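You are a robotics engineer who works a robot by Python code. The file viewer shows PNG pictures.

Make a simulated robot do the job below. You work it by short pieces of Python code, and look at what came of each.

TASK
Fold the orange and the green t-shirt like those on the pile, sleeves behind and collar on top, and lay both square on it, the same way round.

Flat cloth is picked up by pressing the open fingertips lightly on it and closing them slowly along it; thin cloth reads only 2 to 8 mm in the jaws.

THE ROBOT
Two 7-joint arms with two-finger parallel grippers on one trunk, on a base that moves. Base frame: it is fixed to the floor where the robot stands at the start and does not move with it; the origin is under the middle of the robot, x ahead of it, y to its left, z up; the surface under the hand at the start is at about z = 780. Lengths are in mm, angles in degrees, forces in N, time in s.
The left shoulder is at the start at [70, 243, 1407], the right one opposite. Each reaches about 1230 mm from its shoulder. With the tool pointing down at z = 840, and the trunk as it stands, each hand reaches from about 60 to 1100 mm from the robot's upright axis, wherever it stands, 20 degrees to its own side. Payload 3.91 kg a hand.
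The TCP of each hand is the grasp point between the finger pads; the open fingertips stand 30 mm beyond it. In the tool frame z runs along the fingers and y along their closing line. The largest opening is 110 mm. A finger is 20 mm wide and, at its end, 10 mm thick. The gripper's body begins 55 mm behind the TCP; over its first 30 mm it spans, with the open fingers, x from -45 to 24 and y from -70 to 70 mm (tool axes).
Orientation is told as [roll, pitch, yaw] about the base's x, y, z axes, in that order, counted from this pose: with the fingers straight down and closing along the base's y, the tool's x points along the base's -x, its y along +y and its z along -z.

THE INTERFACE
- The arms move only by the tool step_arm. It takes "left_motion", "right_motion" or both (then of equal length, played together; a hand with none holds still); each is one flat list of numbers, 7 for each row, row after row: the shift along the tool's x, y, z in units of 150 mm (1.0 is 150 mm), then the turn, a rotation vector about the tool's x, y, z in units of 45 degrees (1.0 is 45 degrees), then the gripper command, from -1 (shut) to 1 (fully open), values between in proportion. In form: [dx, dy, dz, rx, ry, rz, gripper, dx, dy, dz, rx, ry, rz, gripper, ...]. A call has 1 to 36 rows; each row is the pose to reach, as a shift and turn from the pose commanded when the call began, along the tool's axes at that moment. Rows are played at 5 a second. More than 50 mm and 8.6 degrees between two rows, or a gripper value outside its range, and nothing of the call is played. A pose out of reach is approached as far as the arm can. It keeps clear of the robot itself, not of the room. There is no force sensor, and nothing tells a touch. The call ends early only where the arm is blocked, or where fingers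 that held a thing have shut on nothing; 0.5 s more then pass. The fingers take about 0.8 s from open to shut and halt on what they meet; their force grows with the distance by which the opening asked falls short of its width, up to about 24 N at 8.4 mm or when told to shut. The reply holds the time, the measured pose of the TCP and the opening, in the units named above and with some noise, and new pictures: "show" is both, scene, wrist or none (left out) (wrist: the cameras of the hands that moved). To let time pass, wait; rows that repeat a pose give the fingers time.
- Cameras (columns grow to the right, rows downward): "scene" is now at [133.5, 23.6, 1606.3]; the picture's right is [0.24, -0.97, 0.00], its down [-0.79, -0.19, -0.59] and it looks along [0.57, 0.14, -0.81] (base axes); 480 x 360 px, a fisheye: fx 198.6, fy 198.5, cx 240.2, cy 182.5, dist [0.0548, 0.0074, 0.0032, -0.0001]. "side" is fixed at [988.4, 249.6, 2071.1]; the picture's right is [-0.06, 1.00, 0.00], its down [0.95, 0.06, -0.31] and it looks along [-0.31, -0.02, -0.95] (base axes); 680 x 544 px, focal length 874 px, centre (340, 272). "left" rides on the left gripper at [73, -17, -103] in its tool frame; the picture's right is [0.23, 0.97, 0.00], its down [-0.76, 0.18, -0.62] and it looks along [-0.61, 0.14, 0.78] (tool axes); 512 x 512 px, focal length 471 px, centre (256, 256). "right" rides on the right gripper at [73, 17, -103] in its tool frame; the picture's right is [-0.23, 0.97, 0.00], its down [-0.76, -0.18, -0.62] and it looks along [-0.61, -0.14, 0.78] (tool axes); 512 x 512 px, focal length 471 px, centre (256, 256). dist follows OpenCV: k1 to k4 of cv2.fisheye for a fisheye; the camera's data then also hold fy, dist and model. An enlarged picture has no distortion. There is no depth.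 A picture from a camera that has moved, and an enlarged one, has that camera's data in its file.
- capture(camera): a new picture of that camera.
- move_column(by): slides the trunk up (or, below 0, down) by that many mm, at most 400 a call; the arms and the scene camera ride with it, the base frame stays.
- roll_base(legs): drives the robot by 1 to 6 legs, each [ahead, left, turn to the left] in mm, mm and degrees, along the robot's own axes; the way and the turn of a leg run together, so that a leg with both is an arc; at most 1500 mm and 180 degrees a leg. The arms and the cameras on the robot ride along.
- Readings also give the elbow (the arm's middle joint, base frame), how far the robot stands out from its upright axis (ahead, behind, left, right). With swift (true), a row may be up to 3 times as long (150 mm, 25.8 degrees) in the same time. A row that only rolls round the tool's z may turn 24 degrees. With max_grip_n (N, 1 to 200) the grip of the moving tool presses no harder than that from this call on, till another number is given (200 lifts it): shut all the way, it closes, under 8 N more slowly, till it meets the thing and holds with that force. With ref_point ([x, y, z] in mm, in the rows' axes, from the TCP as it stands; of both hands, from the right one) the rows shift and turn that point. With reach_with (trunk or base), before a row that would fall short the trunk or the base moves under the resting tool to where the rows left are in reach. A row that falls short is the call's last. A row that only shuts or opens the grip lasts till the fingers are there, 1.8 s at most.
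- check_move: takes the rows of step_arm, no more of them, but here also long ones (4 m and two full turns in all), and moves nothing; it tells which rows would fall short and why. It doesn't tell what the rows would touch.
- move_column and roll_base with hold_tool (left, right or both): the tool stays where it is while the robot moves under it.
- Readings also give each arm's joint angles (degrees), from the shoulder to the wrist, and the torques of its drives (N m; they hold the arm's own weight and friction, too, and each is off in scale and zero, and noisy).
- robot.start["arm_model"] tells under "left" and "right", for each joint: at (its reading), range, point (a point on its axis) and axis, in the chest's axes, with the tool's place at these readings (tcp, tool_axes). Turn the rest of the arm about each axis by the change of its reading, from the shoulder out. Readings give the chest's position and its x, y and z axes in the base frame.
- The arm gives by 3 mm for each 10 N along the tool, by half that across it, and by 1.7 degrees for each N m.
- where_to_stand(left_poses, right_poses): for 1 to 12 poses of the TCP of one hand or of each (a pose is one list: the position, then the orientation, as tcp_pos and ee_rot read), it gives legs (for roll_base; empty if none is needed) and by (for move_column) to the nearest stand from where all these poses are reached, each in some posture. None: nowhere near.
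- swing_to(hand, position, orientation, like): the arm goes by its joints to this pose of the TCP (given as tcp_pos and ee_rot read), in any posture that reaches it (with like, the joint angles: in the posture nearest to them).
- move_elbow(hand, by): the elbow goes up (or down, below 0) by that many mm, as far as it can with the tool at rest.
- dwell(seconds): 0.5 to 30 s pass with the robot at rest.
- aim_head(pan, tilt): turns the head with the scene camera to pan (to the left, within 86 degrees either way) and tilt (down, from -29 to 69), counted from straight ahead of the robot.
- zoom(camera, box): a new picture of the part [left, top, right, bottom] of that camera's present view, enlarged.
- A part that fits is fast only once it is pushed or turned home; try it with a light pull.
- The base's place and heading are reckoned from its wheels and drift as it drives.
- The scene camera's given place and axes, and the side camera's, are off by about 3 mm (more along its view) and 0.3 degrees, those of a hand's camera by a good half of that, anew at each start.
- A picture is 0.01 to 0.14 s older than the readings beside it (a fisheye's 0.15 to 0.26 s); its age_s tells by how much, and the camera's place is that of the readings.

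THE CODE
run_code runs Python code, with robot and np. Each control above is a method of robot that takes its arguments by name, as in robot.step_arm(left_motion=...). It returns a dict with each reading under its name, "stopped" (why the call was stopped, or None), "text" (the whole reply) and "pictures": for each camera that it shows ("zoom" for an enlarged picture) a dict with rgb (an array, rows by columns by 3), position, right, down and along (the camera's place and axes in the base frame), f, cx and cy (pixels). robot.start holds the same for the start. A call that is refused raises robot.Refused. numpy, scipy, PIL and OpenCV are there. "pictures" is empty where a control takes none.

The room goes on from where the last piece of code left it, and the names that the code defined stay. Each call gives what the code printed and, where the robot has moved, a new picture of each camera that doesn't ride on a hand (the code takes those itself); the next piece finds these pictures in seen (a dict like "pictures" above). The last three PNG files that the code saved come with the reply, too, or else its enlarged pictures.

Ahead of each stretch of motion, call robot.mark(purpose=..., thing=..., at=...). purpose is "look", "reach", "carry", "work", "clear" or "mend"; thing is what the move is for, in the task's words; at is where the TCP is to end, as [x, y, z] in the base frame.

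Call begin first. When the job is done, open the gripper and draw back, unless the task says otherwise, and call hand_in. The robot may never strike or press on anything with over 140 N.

Request:
begin()

```text
The code runs in /workdir/runs/start0.
clock: 0.0
left_tcp_pos: [516.0, 568.8, 1031.1]
left_ee_rot: [-0.1, 0.2, 0.1]
left_opening: 110.0
left_joint angles: [-10.6, 96.4, -15.9, 121.8, 80.9, -64.1, 33.8]
left_joint torques: [16.1, 43.82, 11.1, 0.75, -0.18, -0.03, 0.14]
left_elbow: [114.0, 781.0, 1450.0]
right_tcp_pos: [815.4, -98.9, 1012.6]
right_ee_rot: [-0.1, 0.1, 0.0]
right_opening: 110.0
right_joint angles: [39.1, 15.4, -33.8, 92.2, 35.4, -115.6, 37.3]
right_joint torques: [52.2, 0.32, 8.18, 14.25, -0.13, 0.65, -0.05]
right_elbow: [426.0, -366.0, 1017.0]
trunk travel left (down, up): [-852.0, 88.0]
robot x, y, heading: [1.9, 1.6, -0.0]
stands out: [880.0, 270.0, 870.0, 450.0]
chest position: [10.6, 5.2, 1406.0]
chest axes: [[1.0, 0.0, -0.0075], [0.0, 1.0, -0.0037], [0.0075, 0.0037, 1.0]]
head pan, tilt: [13.8, 53.6]
at 0 s; pictures: scene, side
```

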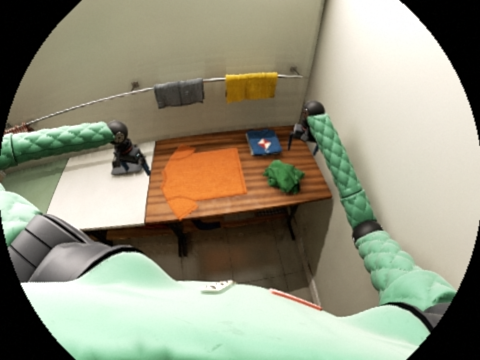

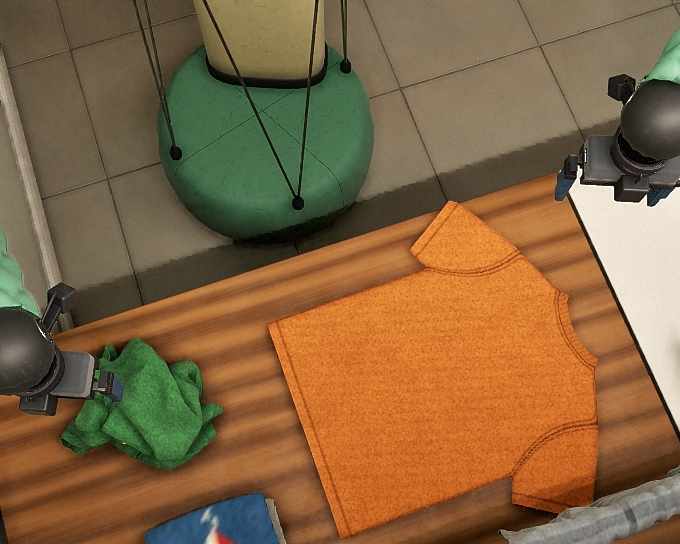

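```python
import json
from PIL import Image
print(robot.start.keys())
print(robot.start['text'])
for k,v in robot.start['pictures'].items():
    print(k,{a:(b if a!='rgb' else b.shape) for a,b in v.items()})
print(robot.start['arm_model'])
z=robot.zoom(camera='scene',box=[230,115,310,175])
Image.fromarray(z['pictures']['zoom']['rgb']).save('z1.png')
print({a:(b if a!='rgb' else b.shape) for a,b in z['pictures']['zoom'].items()})
z=robot.zoom(camera='scene',box=[130,100,350,250])
Image.fromarray(z['pictures']['zoom']['rgb']).save('z2.png')
z=robot.zoom(camera='side',box=[30,310,330,544])
Image.fromarray(z['pictures']['zoom']['rgb']).save('z3.png')
```

```text
dict_keys(['stopped', 'text', 'clock', 'left_tcp_pos', 'left_ee_rot', 'left_opening', 'left_joint angles', 'left_joint torques', 'left_elbow', 'right_tcp_pos', 'right_ee_rot', 'right_opening', 'right_joint angles', 'right_joint torques', 'right_elbow', 'trunk travel left (down, up)', 'robot x, y, heading', 'stands out', 'chest position', 'chest axes', 'head pan, tilt', 'pictures', 'arm_model'])
clock: 0.0
left_tcp_pos: [516.0, 568.8, 1031.1]
left_ee_rot: [-0.1, 0.2, 0.1]
left_opening: 110.0
left_joint angles: [-10.6, 96.4, -15.9, 121.8, 80.9, -64.1, 33.8]
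left_joint torques: [16.1, 43.82, 11.1, 0.75, -0.18, -0.03, 0.14]
left_elbow: [114.0, 781.0, 1450.0]
right_tcp_pos: [815.4, -98.9, 1012.6]
right_ee_rot: [-0.1, 0.1, 0.0]
right_opening: 110.0
right_joint angles: [39.1, 15.4, -33.8, 92.2, 35.4, -115.6, 37.3]
right_joint torques: [52.2, 0.32, 8.18, 14.25, -0.13, 0.65, -0.05]
right_elbow: [426.0, -366.0, 1017.0]
trunk travel left (down, up): [-852.0, 88.0]
robot x, y, heading: [1.9, 1.6, -0.0]
stands out: [880.0, 270.0, 870.0, 450.0]
chest position: [10.6, 5.2, 1406.0]
chest axes: [[1.0, 0.0, -0.0075], [0.0, 1.0, -0.0037], [0.0075, 0.0037, 1.0]]
head pan, tilt: [13.8, 53.6]
scene {'position': array([ 133.5,   23.6, 1606.3]), 'right': array([ 0.2385, -0.9711,  0.0018]), 'down': array([-0.7857, -0.1941, -0.5874]), 'along': array([ 0.5708,  0.1387, -0.8093]), 'f': 198.6, 'cx': 240.2, 'cy': 182.5, 'fy': 198.5, 'dist': array([ 0.0548,  0.0074,  0.0032, -0.0001]), 'model': 'fisheye', 'age_s': 0.176, 'rgb': (360, 480, 3)}
right {'position': array([ 743. ,  -81.3, 1115.1]), 'right': array([ 0.2274,  0.9738, -0.0016]), 'down': array([ 0.7628, -0.177 ,  0.6219]), 'along': array([ 0.6054, -0.1426, -0.7831]), 'f': 471.3, 'cx': 256.0, 'cy': 256.0, 'age_s': 0.032, 'rgb': (512, 512, 3)}
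left {'position': array([ 443.8,  551.9, 1134.1]), 'right': array([-0.2293,  0.9733, -0.001 ]), 'down': array([0.7636, 0.1806, 0.62  ]), 'along': array([ 0.6036,  0.1413, -0.7846]), 'f': 471.3, 'cx': 256.0, 'cy': 256.0, 'age_s': 0.034, 'rgb': (512, 512, 3)}
side {'position': array([ 988.4,  249.6, 2071.1]), 'right': array([-0.0644,  0.9979,  0.    ]), 'down': array([ 0.9495,  0.0613, -0.3078]), 'along': array([-0.3071, -0.0198, -0.9515]), 'f': 874.5, 'cx': 340.0, 'cy': 272.0, 'age_s': 0.062, 'rgb': (544, 680, 3)}
{'left': {'at': [-10.55, 96.44, -15.86, 121.78, 80.85, -64.06, 33.75], 'range': [[-66.0, 170.0], [-23.0, 147.0], [-147.0, 147.0], [2.0, 144.0], [-164.0, 164.0], [-115.0, 115.0], [-172.0, 172.0]], 'point': [[59.4, 150.6, 1.8], [59.4, 237.2, 2.1], [62.6, 398.4, 20.6], [103.4, 775.6, 47.6], [242.1, 728.4, -26.1], [498.0, 560.1, -172.4], [498.7, 560.4, -227.4]], 'axis': [[0.0, -1.0, -0.0037], [0.9844, 0.0007, -0.1758], [-0.0197, -0.9933, -0.1142], [-0.437, 0.1113, -0.8926], [-0.754, 0.4957, 0.431], [-0.5536, -0.8327, -0.0109], [-0.0119, -0.0051, 0.9999]], 'slides': [False, False, False, False, False, False, False], 'tcp': [500.3, 561.1, -362.4], 'tool_axes': [[-0.9999, -0.0023, -0.0119], [-0.0023, 1.0, 0.0051], [0.0119, 0.0051, -0.9999]]}, 'right': {'at': [39.11, 15.41, -33.76, 92.19, 35.37, -115.62, 37.31], 'range': [[-66.0, 170.0], [-23.0, 147.0], [-147.0, 147.0], [2.0, 144.0], [-164.0, 164.0], [-115.0, 115.0], [-172.0, 172.0]], 'point': [[59.4, -161.1, 0.6], [59.4, -247.7, 0.3], [159.0, -290.4, -120.5], [418.6, -370.1, -386.8], [556.0, -292.3, -342.7], [797.4, -107.7, -191.4], [798.2, -107.3, -246.4]], 'axis': [[0.0, -1.0, -0.0037], [-0.7712, 0.0024, -0.6366], [0.6137, -0.263, -0.7444], [0.2879, -0.8034, 0.5212], [0.7112, 0.5438, 0.4455], [0.606, -0.7954, 0.0036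], [0.0138, 0.006, -0.9999]], 'slides': [False, False, False, False, False, False, False], 'tcp': [800.0, -106.5, -381.4], 'tool_axes': [[-0.9999, 0.0001, -0.0138], [0.0, 1.0, 0.006], [0.0138, 0.006, -0.9999]]}}
{'position': array([ 133.5,   23.6, 1606.3]), 'right': array([ 0.2385, -0.9711,  0.0018]), 'down': array([-0.7857, -0.1941, -0.5874]), 'along': array([ 0.5708,  0.1387, -0.8093]), 'f': 1117.6, 'cx': 59.1, 'cy': 464.7, 'age_s': 0.176, 'rgb': (480, 480, 3)}
at 0 s; pictures: z1.png, z2.png, z3.png
```

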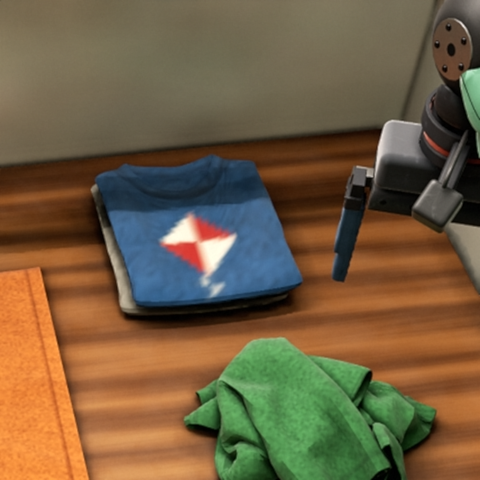

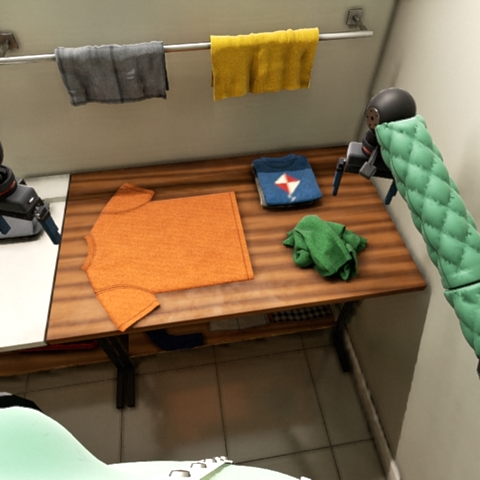

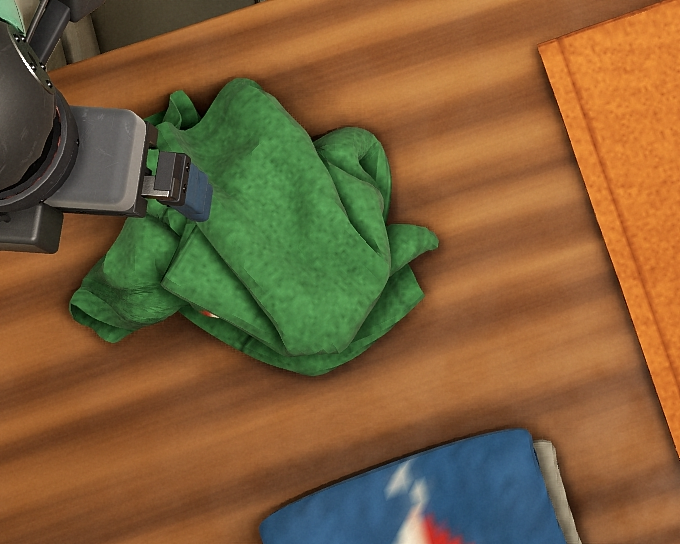

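```python
import cv2
from PIL import Image, ImageDraw
from scipy.spatial.transform import Rotation as Rot
def proj(p,P):
    P=np.asarray(P,float); d=P-p['position']
    x=d@p['right']; y=d@p['down']; z=d@p['along']
    if p.get('model')=='fisheye':
        r=np.hypot(x,y); th=np.arctan2(r,z); k=p['dist']
        td=th*(1+k[0]*th**2+k[1]*th**4+k[2]*th**6+k[3]*th**8)
        s=td/np.maximum(r,1e-9)
        return np.stack([p['cx']+p['f']*x*s,p['cy']+p['fy']*y*s],-1)
    z=np.where(z>1e-3,z,1e-3)
    return np.stack([p['cx']+p['f']*x/z,p['cy']+p['f']*y/z],-1)
def ray(p,u,v):
    x=(u-p['cx'])/p['f']; y=(v-p['cy'])/p.get('fy',p['f'])
    if p.get('model')=='fisheye':
        td=np.hypot(x,y); th=td;k=p['dist']
        for i in range(20): th=td/(1+k[0]*th**2+k[1]*th**4+k[2]*th**6+k[3]*th**8)
        s=np.tan(th)/max(td,1e-9); x*=s;y*=s
    d=x*p['right']+y*p['down']+p['along']; return d/np.linalg.norm(d)
def hit(p,u,v,z=780):
    d=ray(p,u,v); return p['position']+d*(z-p['position'][2])/d[2]
def tri(*obs):
    A=np.zeros((3,3));b=np.zeros(3)
    for p,u,v in obs:
        d=ray(p,u,v);M=np.eye(3)-np.outer(d,d);A+=M;b+=M@p['position']
    X=np.linalg.solve(A,b)
    return X,[float(np.linalg.norm(np.cross(X-p['position'],ray(p,u,v)))) for p,u,v in obs]
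def top(p,x0,x1,y0,y1,z=780,s=1.0,grid=100):
    # image: up = +x, left = +y
    xs=np.arange(x1,x0,-1/s); ys=np.arange(y1,y0,-1/s)
    X,Y=np.meshgrid(xs,ys,indexing='ij')
    uv=proj(p,np.stack([X,Y,np.full_like(X,z)],-1)).astype(np.float32)
    im=cv2.remap(p['rgb'],uv[...,0]-.5,uv[...,1]-.5,cv2.INTER_CUBIC)
    im=np.ascontiguousarray(im)
    if grid:
        o=im.copy()
        for x in range(int(np.ceil(x0/grid)*grid),int(x1),grid):
            r=int((x1-x)*s); cv2.line(o,(0,r),(im.shape[1],r),(255,255,255),1); cv2.putText(im,str(x),(2,r-2),0,0.4,(255,255,0),1);cv2.putText(o,str(x),(2,r-2),0,0.4,(255,255,0),1)
        for y in range(int(np.ceil(y0/grid)*grid),int(y1),grid):
            c=int((y1-y)*s); cv2.line(o,(c,0),(c,im.shape[0]),(255,255,255),1); cv2.putText(im,str(y),(c+2,12),0,0.4,(255,255,0),1);cv2.putText(o,str(y),(c+2,12),0,0.4,(255,255,0),1)
        im=cv2.addWeighted(im,0.7,o,0.3,0)
    return im
def save(im,n): Image.fromarray(im).save(n)
S0=robot.start['pictures']
zs=robot.zoom(camera='scene',box=[130,100,350,250])['pictures']['zoom']
save(top(S0['side'],250,1200,-400,900,s=0.8),'a.png')
save(top(zs,250,1300,-400,900,s=0.8),'b.png')
save(np.hstack([S0['left']['rgb'],S0['right']['rgb']]),'c.png')
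```

```text
at 0 s; pictures: a.png, b.png, c.png
```

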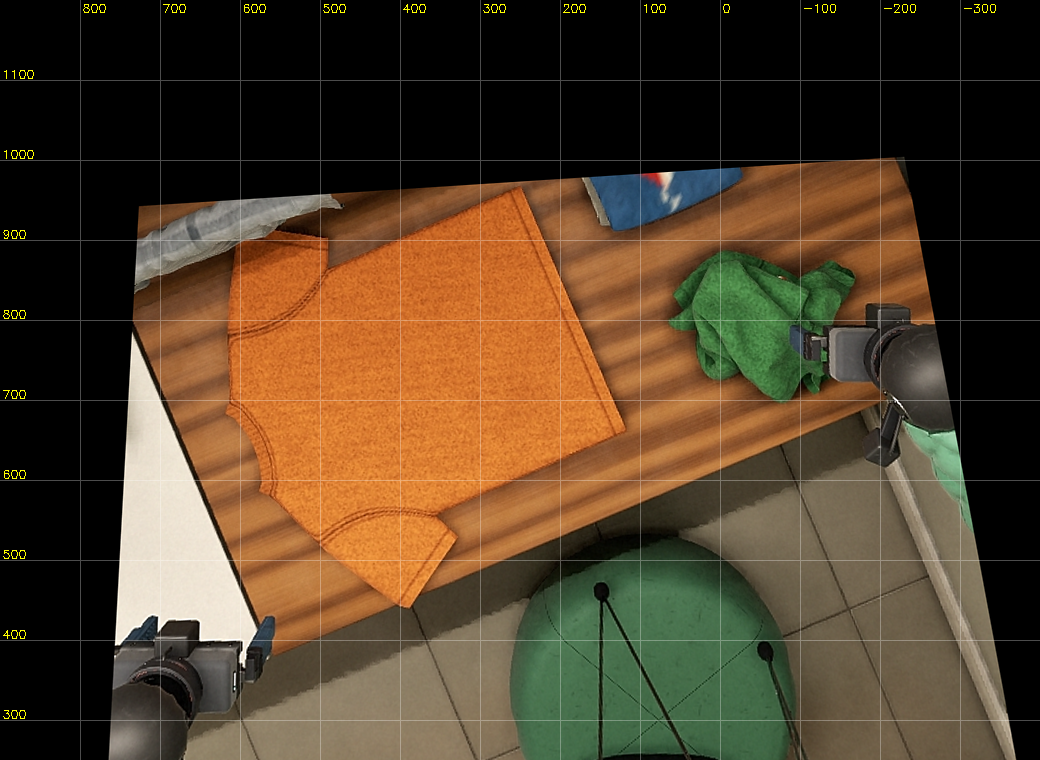

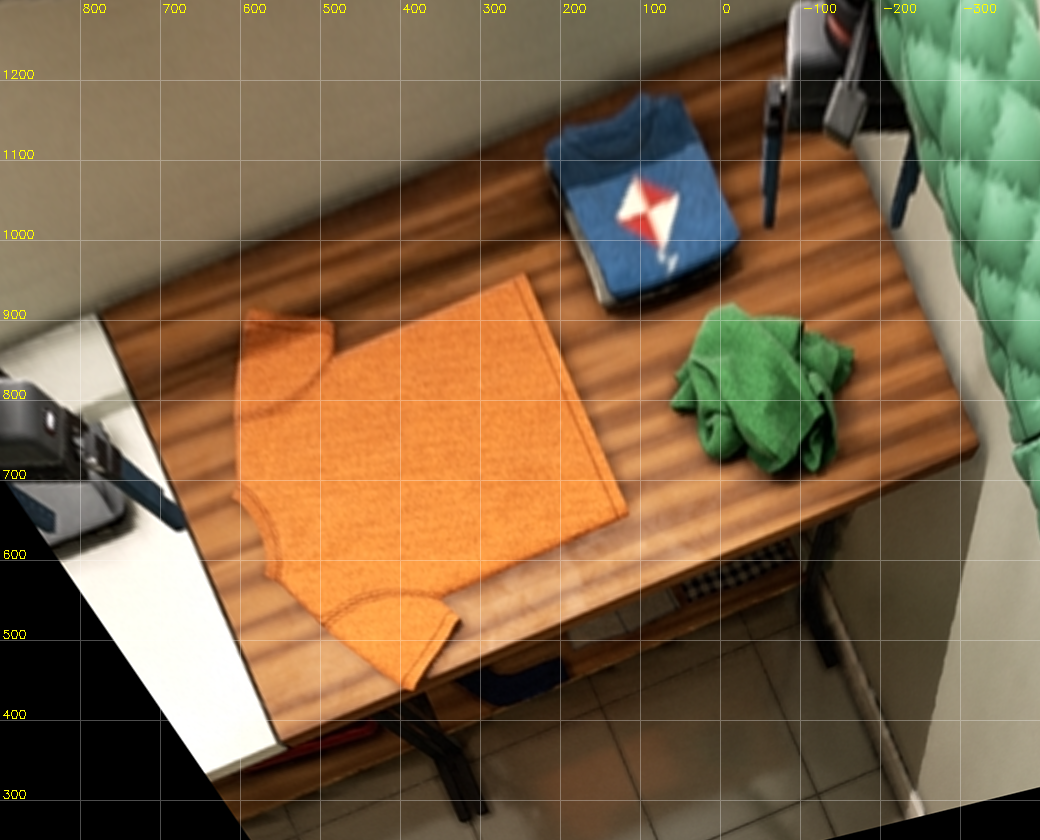

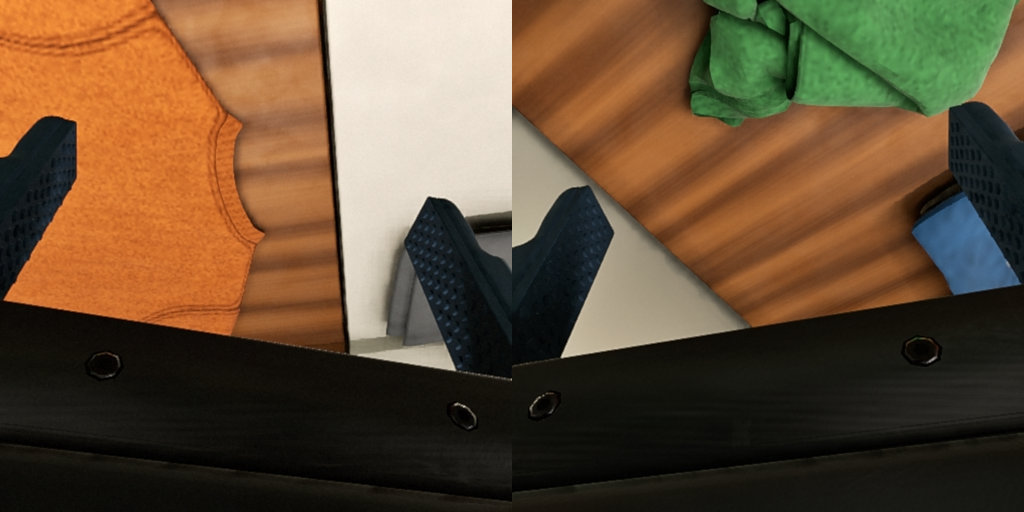

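```python
Z={}
Z['rail']=robot.zoom(camera='scene',box=[120,50,320,160])['pictures']['zoom']
Z['left']=robot.zoom(camera='scene',box=[0,90,170,260])['pictures']['zoom']
Z['siderail']=robot.zoom(camera='side',box=[460,400,680,544])['pictures']['zoom']
save(cv2.resize(Z['rail']['rgb'],None,fx=2,fy=2,interpolation=cv2.INTER_CUBIC),'a.png');save(cv2.resize(Z['left']['rgb'],None,fx=2,fy=2,interpolation=cv2.INTER_CUBIC),'b.png');save(Z['siderail']['rgb'],'c.png')
for k,v in Z.items(): print(k,{a:(b if a!='rgb' else b.shape) for a,b in v.items()})
```

```text
rail {'position': array([ 133.5,   23.6, 1606.3]), 'right': array([ 0.2385, -0.9711,  0.0018]), 'down': array([-0.7857, -0.1941, -0.5874]), 'along': array([ 0.5708,  0.1387, -0.8093]), 'f': 379.1, 'cx': 296.5, 'cy': 424.9, 'age_s': 0.176, 'rgb': (480, 480, 3)}
left {'position': array([ 133.5,   23.6, 1606.3]), 'right': array([ 0.2385, -0.9711,  0.0018]), 'down': array([-0.7857, -0.1941, -0.5874]), 'along': array([ 0.5708,  0.1387, -0.8093]), 'f': 111.9, 'cx': 239.8, 'cy': 239.8, 'age_s': 0.176, 'rgb': (480, 480, 3)}
siderail {'position': array([ 988.4,  249.6, 2071.1]), 'right': array([-0.0644,  0.9979,  0.    ]), 'down': array([ 0.9495,  0.0613, -0.3078]), 'along': array([-0.3071, -0.0198, -0.9515]), 'f': 2702.8, 'cx': -370.9, 'cy': -296.7, 'age_s': 0.062, 'rgb': (544, 680, 3)}
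at 0 s; pictures: a.png, b.png, c.png
```

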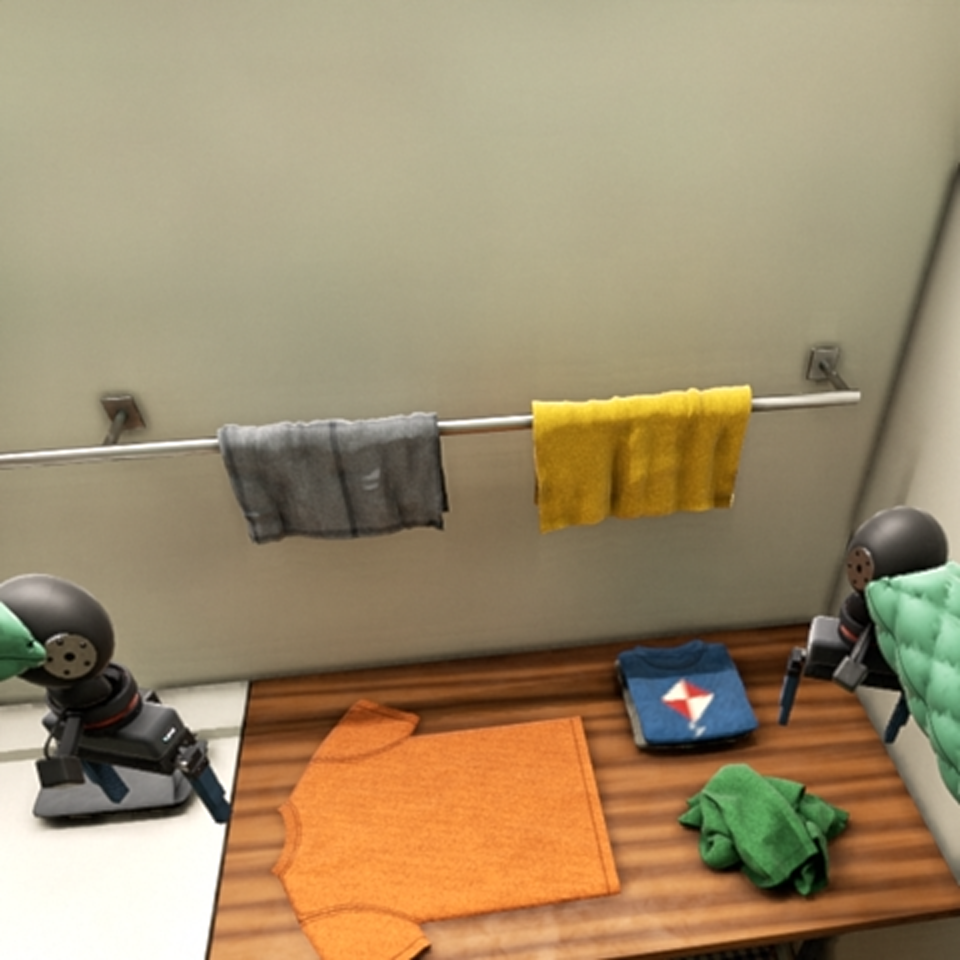

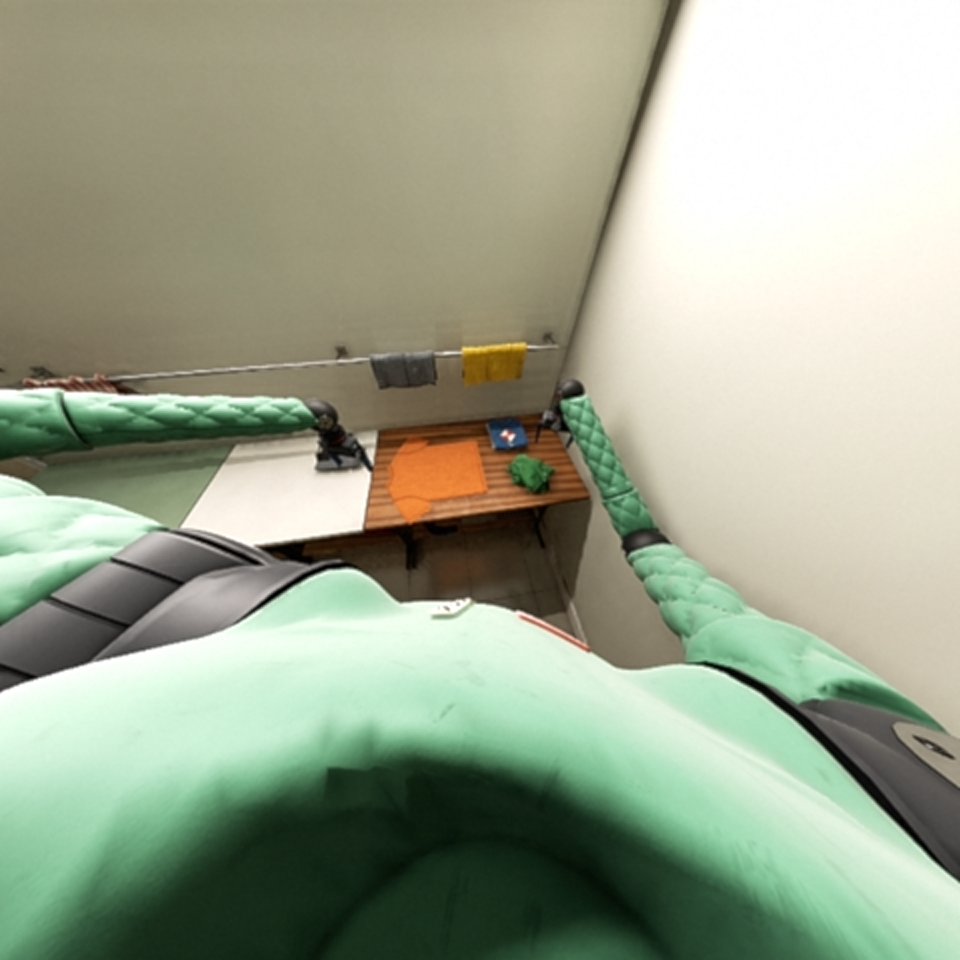

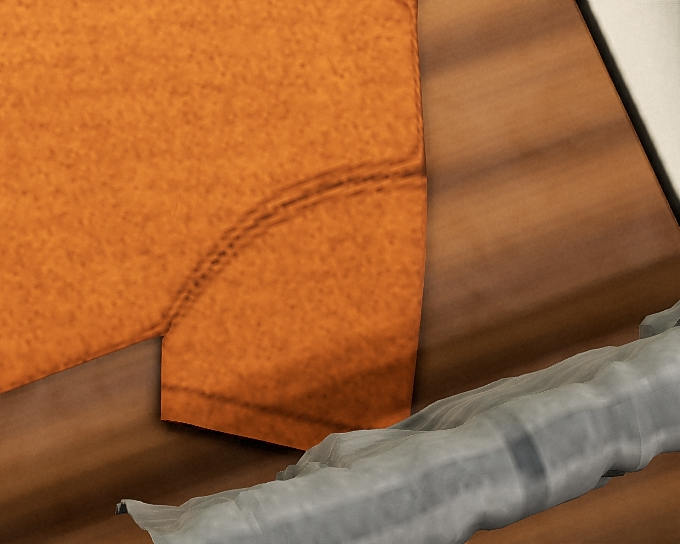

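```python
TH=np.radians(22.6)
RT=np.array([[np.cos(TH),-np.sin(TH),0],[np.sin(TH),np.cos(TH),0],[0,0,1]])
def T2B(p): return np.asarray(p,float)@RT.T
def B2T(p): return np.asarray(p,float)@RT
def camT(p):
    q=dict(p)
    for k in ('position','right','down','along'): q[k]=B2T(p[k])
    return q
r=camT(Z['rail']); sr=camT(Z['siderail'])
print('towel corner',tri((r,443/2,528/2),(sr,120,510)))
for n,(u,v) in dict(brL=(122,410),brR=(824,362)).items():
    d=ray(r,u/2,v/2); print(n,r['position']+d*(1145-r['position'][0])/d[0])
for n,(u,v) in dict(railend=(858,398),rail2=(480,425),rail3=(100,452),yBL=(542,532),yBR=(733,506),gBL=(256,543),gBR=(443,528)).items():
    d=ray(r,u/2,v/2); print(n,[np.round(r['position']+d*(a-r['position'][0])/d[0]) for a in (1040,1070)])
zp=camT(robot.zoom(camera='scene',box=[235,120,295,165])['pictures']['zoom'])
zps=camT(robot.zoom(camera='side',box=[130,470,300,544])['pictures']['zoom'])
save(cv2.resize(zp['rgb'],None,fx=2,fy=2,interpolation=cv2.INTER_CUBIC),'a.png')
save(zps['rgb'],'b.png')
save(np.hstack([top(camT(S0['side']),500,1200,-650,420,s=0.8),top(camT(zs),500,1200,-650,420,s=0.8)]),'c.png')
```

```text
towel corner (array([1043.29598614,   21.69476474, 1069.25873267]), [1.2809383665729406, 1.280938366572935])
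brL [1145.          371.66939683 1188.82228318]
brR [1145.         -484.83783472 1190.1081433 ]
railend [array([1040., -491., 1191.]), array([1070., -506., 1178.])]
rail2 [array([1040.,  -41., 1191.]), array([1070.,  -41., 1178.])]
rail3 [array([1040.,  372., 1192.]), array([1070.,  386., 1178.])]
yBL [array([1040., -104., 1054.]), array([1070., -107., 1036.])]
yBR [array([1040., -356., 1068.]), array([1070., -367., 1050.])]
gBL [array([1040.,  249., 1072.]), array([1070.,  258., 1054.])]
gBR [array([1040.,   20., 1071.]), array([1070.,   22., 1053.])]
at 0 s; pictures: a.png, b.png, c.png
```

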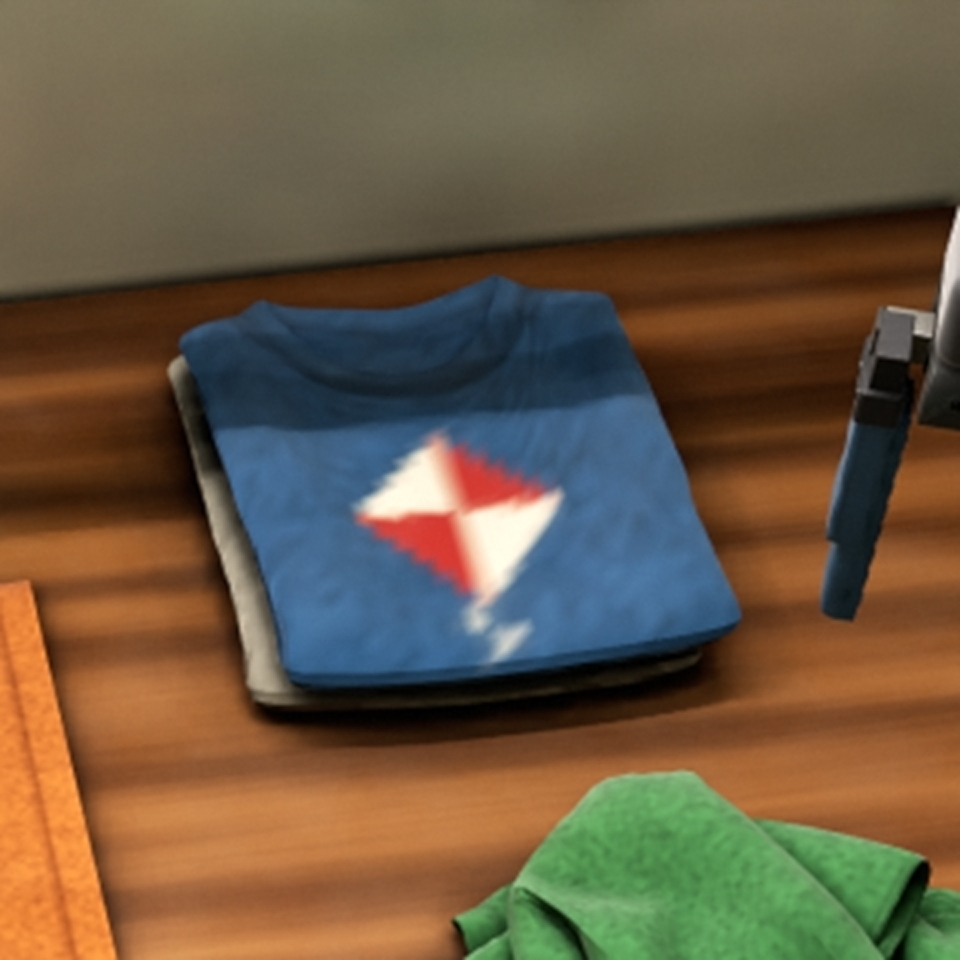

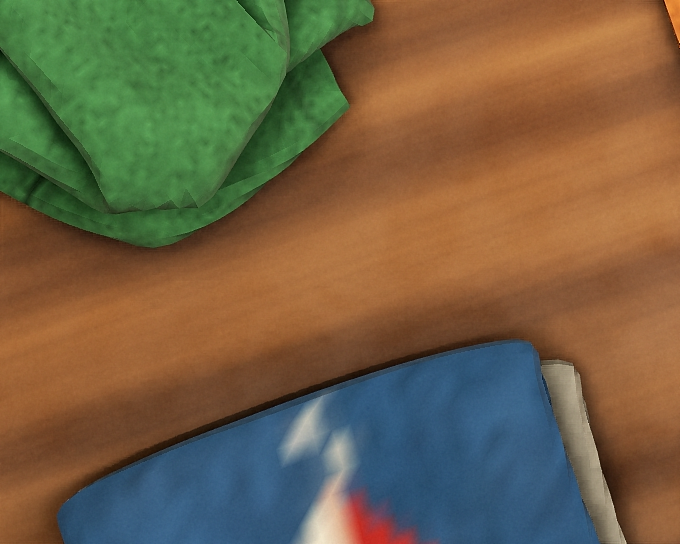

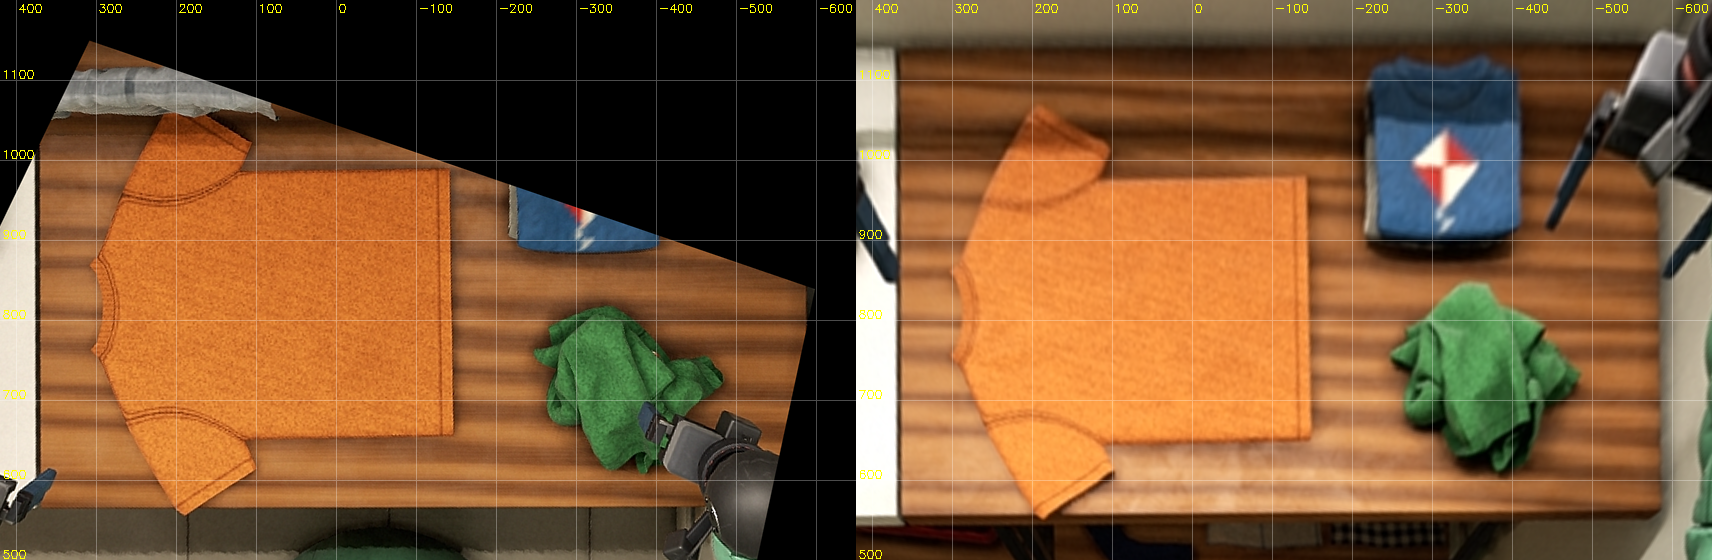

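```python
sd=camT(S0['side']); zsT=camT(zs); lc=camT(S0['left']); rc=camT(S0['right'])
print('pile near-left',tri((zp,292/2,676/2),(zps,532,345)))
print('pile near-right',tri((zp,738/2,616/2),(zps,60,507)))
print('grey near-left',tri((zp,250/2,697/2),(zps,574,363)))
print('hem far',tri((zp,28/2,580/2),(sd,341.5,538.5)))
print('collar near',tri((lc,242,127),(sd,568,294)))
print('collar far',tri((lc,265,235),(sd,599,361)))
for z in (805,812):
  print(z,[np.round(hit(zp,u/2,v/2,z)[:2]).tolist() for u,v in [(292,676),(738,616),(610,295),(180,338),(262,302),(497,277)]])
for n,(u,v) in dict(hemN=(268,324),hemF=(341.5,538.5),colN=(568,294),colF=(599,361),slN1=(450,201),slN2=(409,250),pitN=(425,269),shN=(522,253),shF=(597,424),pitF=(513,476),slF2=(512,504)).items():
    print(n,np.round(hit(sd,u,v,782)))
```

```text
pile near-left (array([ 896.06416165, -226.72819054,  799.85378294]), [0.8923519181902967, 0.8923519181901969])
pile near-right (array([ 895.8244349 , -396.36916711,  805.45573763]), [0.17721394878102384, 0.17721394878118002])
grey near-left (array([ 905.41542266, -214.59599209,  781.11850573]), [0.03620328799164804, 0.03620328799161523])
hem far (array([ 988.0892162 , -141.25328291,  772.91239747]), [1.0595862426365643, 1.059586242636516])
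collar near (array([763.32887902, 303.56110102, 790.40463341]), [1.0137123379923862, 1.0137123379924946])
collar far (array([872.46647267, 306.38365833, 783.85543056]), [0.7603418084646061, 0.7603418084646848])
805 [[891.0, -226.0], [896.0, -396.0], [1082.0, -396.0], [1082.0, -218.0], [1099.0, -255.0], [1100.0, -353.0]]
812 [[884.0, -225.0], [890.0, -393.0], [1074.0, -393.0], [1074.0, -216.0], [1091.0, -253.0], [1092.0, -350.0]]
hemN [ 657. -145.  782.]
hemF [ 988. -140.  782.]
colN [761. 306. 782.]
colF [873. 308. 782.]
slN1 [558. 190. 782.]
slN2 [615.  99. 782.]
pitN [652. 112. 782.]
shN [677. 264. 782.]
shF [958. 266. 782.]
pitF [987. 121. 782.]
slF2 [1023.  105.  782.]
at 0 s; pictures: none, as the robot has not moved
```

```python
g1=robot.zoom(camera='side',box=[50,330,230,474])['pictures']['zoom']
save(cv2.resize(g1['rgb'],None,fx=1.5,fy=1.5,interpolation=cv2.INTER_CUBIC),'a.png')
g2=robot.zoom(camera='scene',box=[258,150,312,204])['pictures']['zoom']
save(cv2.resize(g2['rgb'],None,fx=2,fy=2,interpolation=cv2.INTER_CUBIC),'b.png')
g3=robot.zoom(camera='scene',box=[150,140,230,225])['pictures']['zoom']
save(cv2.resize(g3['rgb'],None,fx=2,fy=2,interpolation=cv2.INTER_CUBIC),'c.png')
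```

```text
at 0 s; pictures: a.png, b.png, c.png
```

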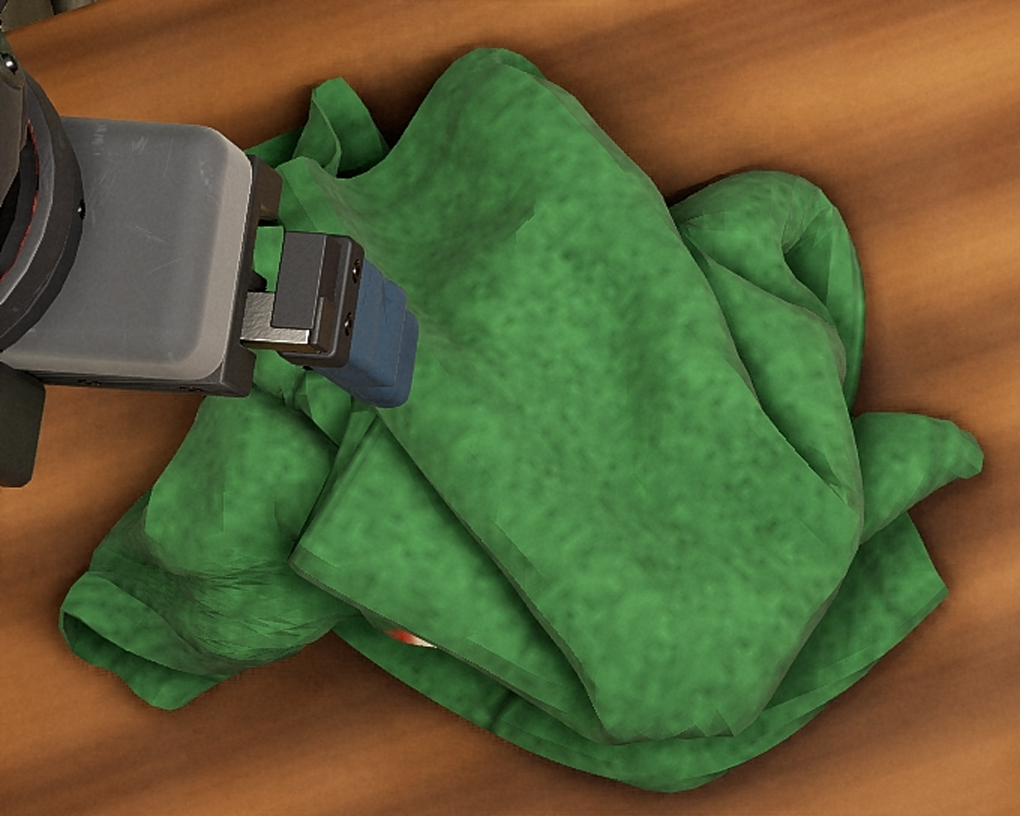

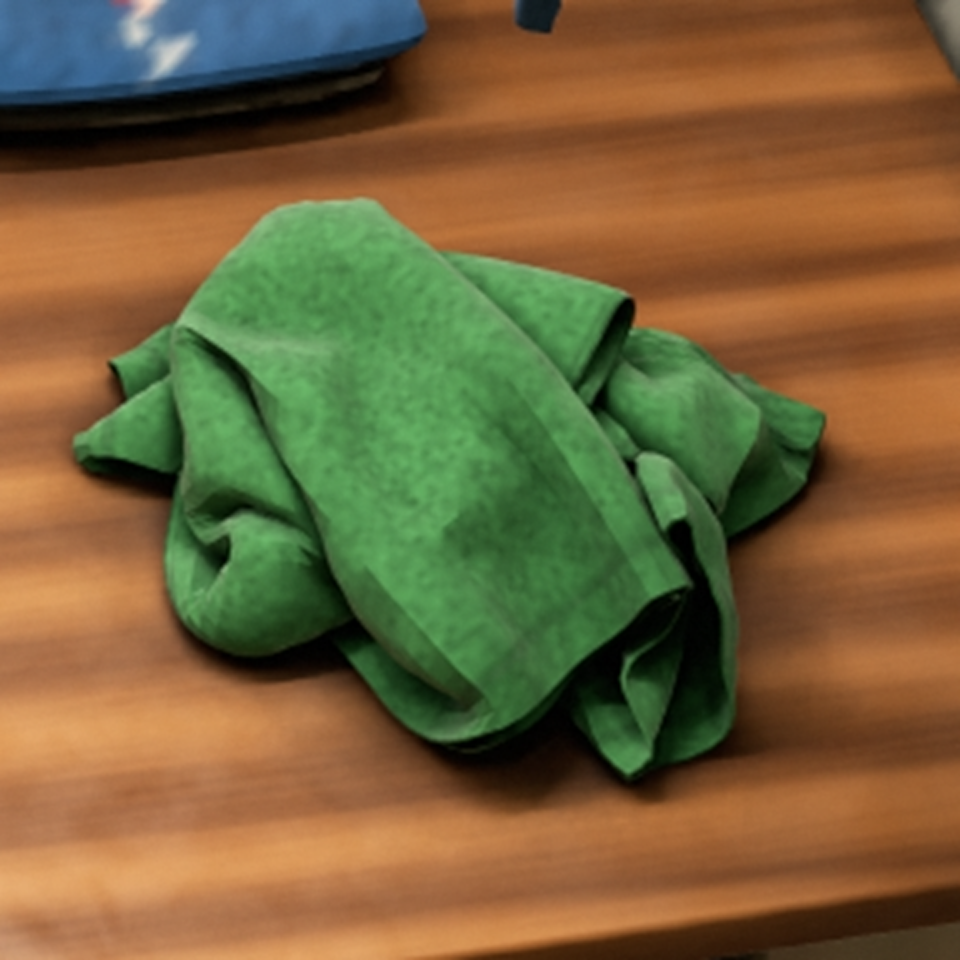

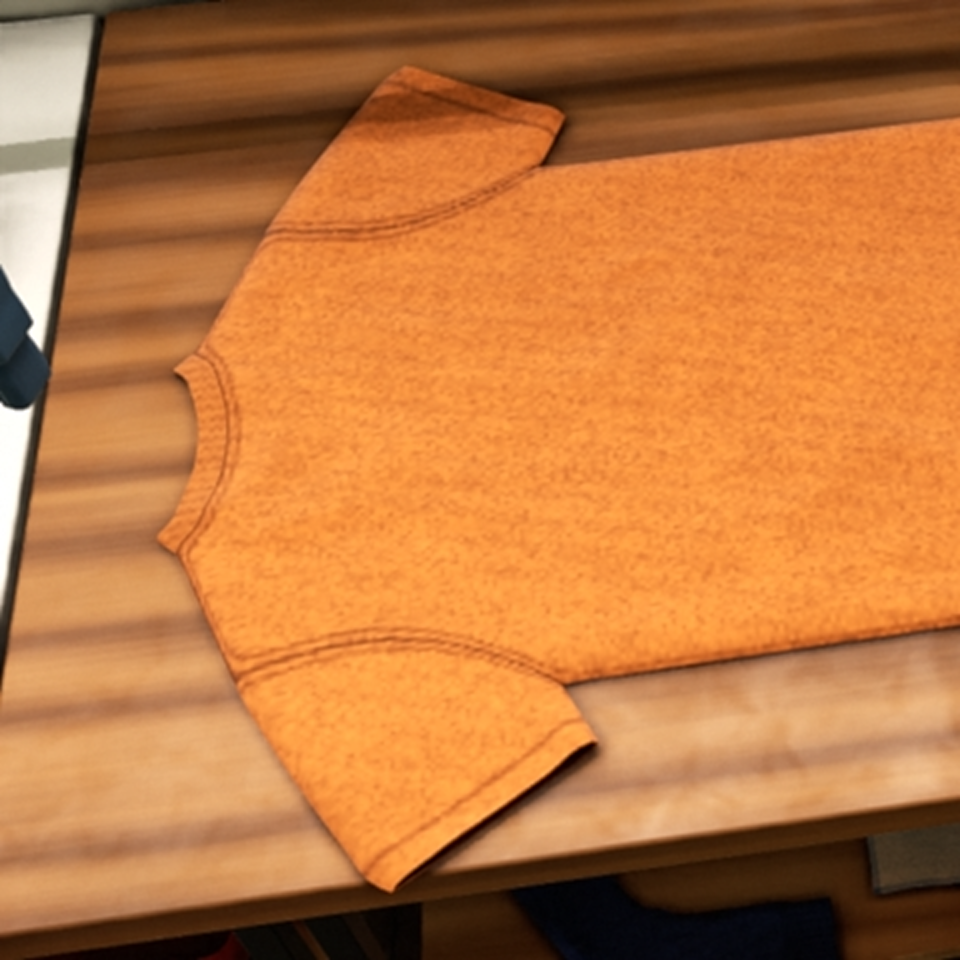

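```python
from scipy.interpolate import PchipInterpolator
R0=np.diag([-1.,1,-1])
def rpy2R(e): return Rot.from_euler('xyz',e,degrees=True).as_matrix()@R0
def R2rpy(R): return Rot.from_matrix(R@R0.T).as_euler('xyz',degrees=True)
last=robot.start; CMD={}; GR={'left':110.,'right':110.}
def pose(h,r=None):
    r=r or last
    return B2T(r[h+'_tcp_pos']), RT.T@rpy2R(r[h+'_ee_rot'])
def sync():
    for h in ('left','right'): CMD[h]=pose(h)
def rep(r=None):
    r=r or last
    print('t',r['clock'],'stopped',r['stopped'])
    for h in ('left','right'):
        if h+'_tcp_pos' not in r: continue
        p,R=pose(h,r)
        print(h,np.round(p,1),np.round(R2rpy(R),1),'open',r[h+'_opening'],'elbow',np.round(B2T(r[h+'_elbow'])),'q',np.round(r[h+'_joint angles']).astype(int).tolist(),'tau',r[h+'_joint torques'])
robot.mark(purpose='reach',thing='orange t-shirt',at=T2B([925,-99,1012]).tolist())
last=robot.roll_base(legs=[[105,32,22.6]])
print(last['text']); sync(); rep()
```

```text
clock: 2.2
left_tcp_pos: [358.6, 775.1, 1030.9]
left_ee_rot: [-0.3, 0.3, 22.5]
left_opening: 110.0
left_joint angles: [-10.8, 96.8, -15.9, 121.8, 81.2, -63.7, 33.7]
left_joint torques: [16.12, 44.46, 9.96, 0.79, -0.15, -0.12, 0.1]
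left_elbow: [-92.0, 818.0, 1453.0]
right_tcp_pos: [889.8, 270.9, 1012.6]
right_ee_rot: [-0.2, 0.2, 22.3]
right_opening: 110.0
right_joint angles: [39.2, 15.4, -33.8, 92.2, 35.4, -115.7, 37.3]
right_joint torques: [49.95, 2.21, 7.86, 12.87, 0.02, 0.47, -0.05]
right_elbow: [631.0, -125.0, 1018.0]
trunk travel left (down, up): [-852.0, 88.0]
robot x, y, heading: [94.8, 51.8, 22.5]
stands out: [880.0, 270.0, 870.0, 450.0]
chest position: [105.6, 62.3, 1406.0]
chest axes: [[0.9253, 0.3792, -0.008], [-0.3792, 0.9253, -0.0044], [0.0057, 0.0071, 1.0]]
head pan, tilt: [13.8, 53.6]
t 2.2 stopped None
left [ 628.9  577.8 1030.9] [-0.3  0.3 -0.1] open 110.0 elbow [ 229.  791. 1453.] q [-11, 97, -16, 122, 81, -64, 34] tau [16.12, 44.46, 9.96, 0.79, -0.15, -0.12, 0.1]
right [ 925.6  -91.8 1012.6] [-0.2  0.2 -0.3] open 110.0 elbow [ 535. -358. 1018.] q [39, 15, -34, 92, 35, -116, 37] tau [49.95, 2.21, 7.86, 12.87, 0.02, 0.47, -0.05]
at 2 s; pictures: scene, side
```

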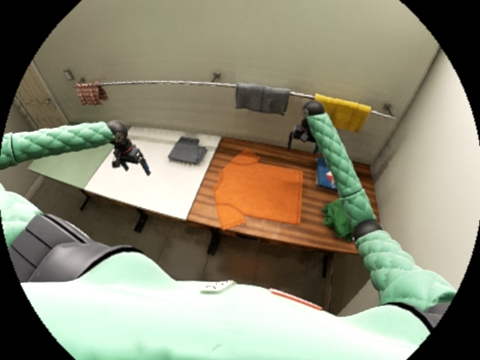

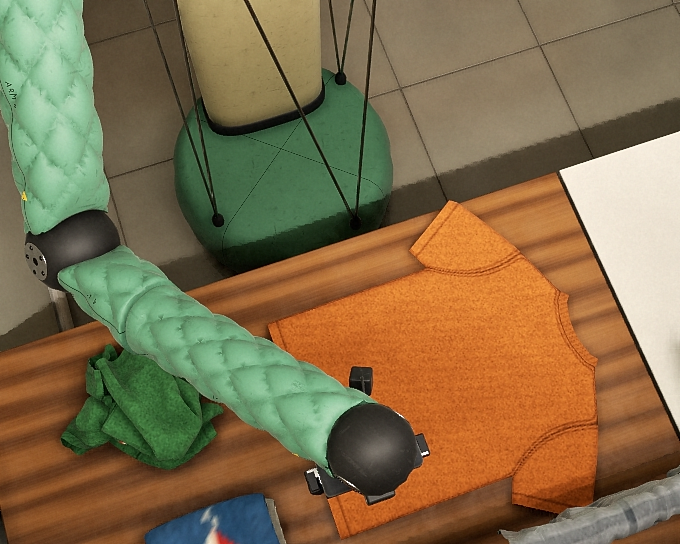

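```python
def cap(c): return camT(robot.capture(camera=c)['pictures'][c])
def zoomT(c,box): return camT(robot.zoom(camera=c,box=[int(v) for v in box])['pictures']['zoom'])
def zoomP(c,pts,m=0):
    p=cap(c); uv=proj(p,np.array(pts,float)); H,W=p['rgb'].shape[:2]
    lo=np.maximum(uv.min(0)-m,0); hi=np.minimum(uv.max(0)+m,[W,H])
    return zoomT(c,[lo[0],lo[1],hi[0],hi[1]])
def ztop(c,a0,a1,b0,b1,z=782,s=1.5,grid=50):
    p=zoomP(c,[[a,b,z] for a in (a0,a1) for b in (b0,b1)])
    return top(p,a0,a1,b0,b1,z,s,grid)
def big(p,f=2): return cv2.resize(p['rgb'],None,fx=f,fy=f,interpolation=cv2.INTER_CUBIC)
rc=cap('right')
save(np.hstack([top(rc,850,1150,-300,50,782,1.8,50),ztop('scene',850,1150,-300,50,782,1.8),ztop('side',850,1150,-300,50,782,1.8)]),'a.png')
save(np.hstack([ztop('scene',520,1150,-200,380,782,1.4),ztop('side',520,1150,-200,380,782,1.4)]),'b.png')
save(big(rc),'c.png')
```

```text
at 2 s; pictures: a.png, b.png, c.png
```

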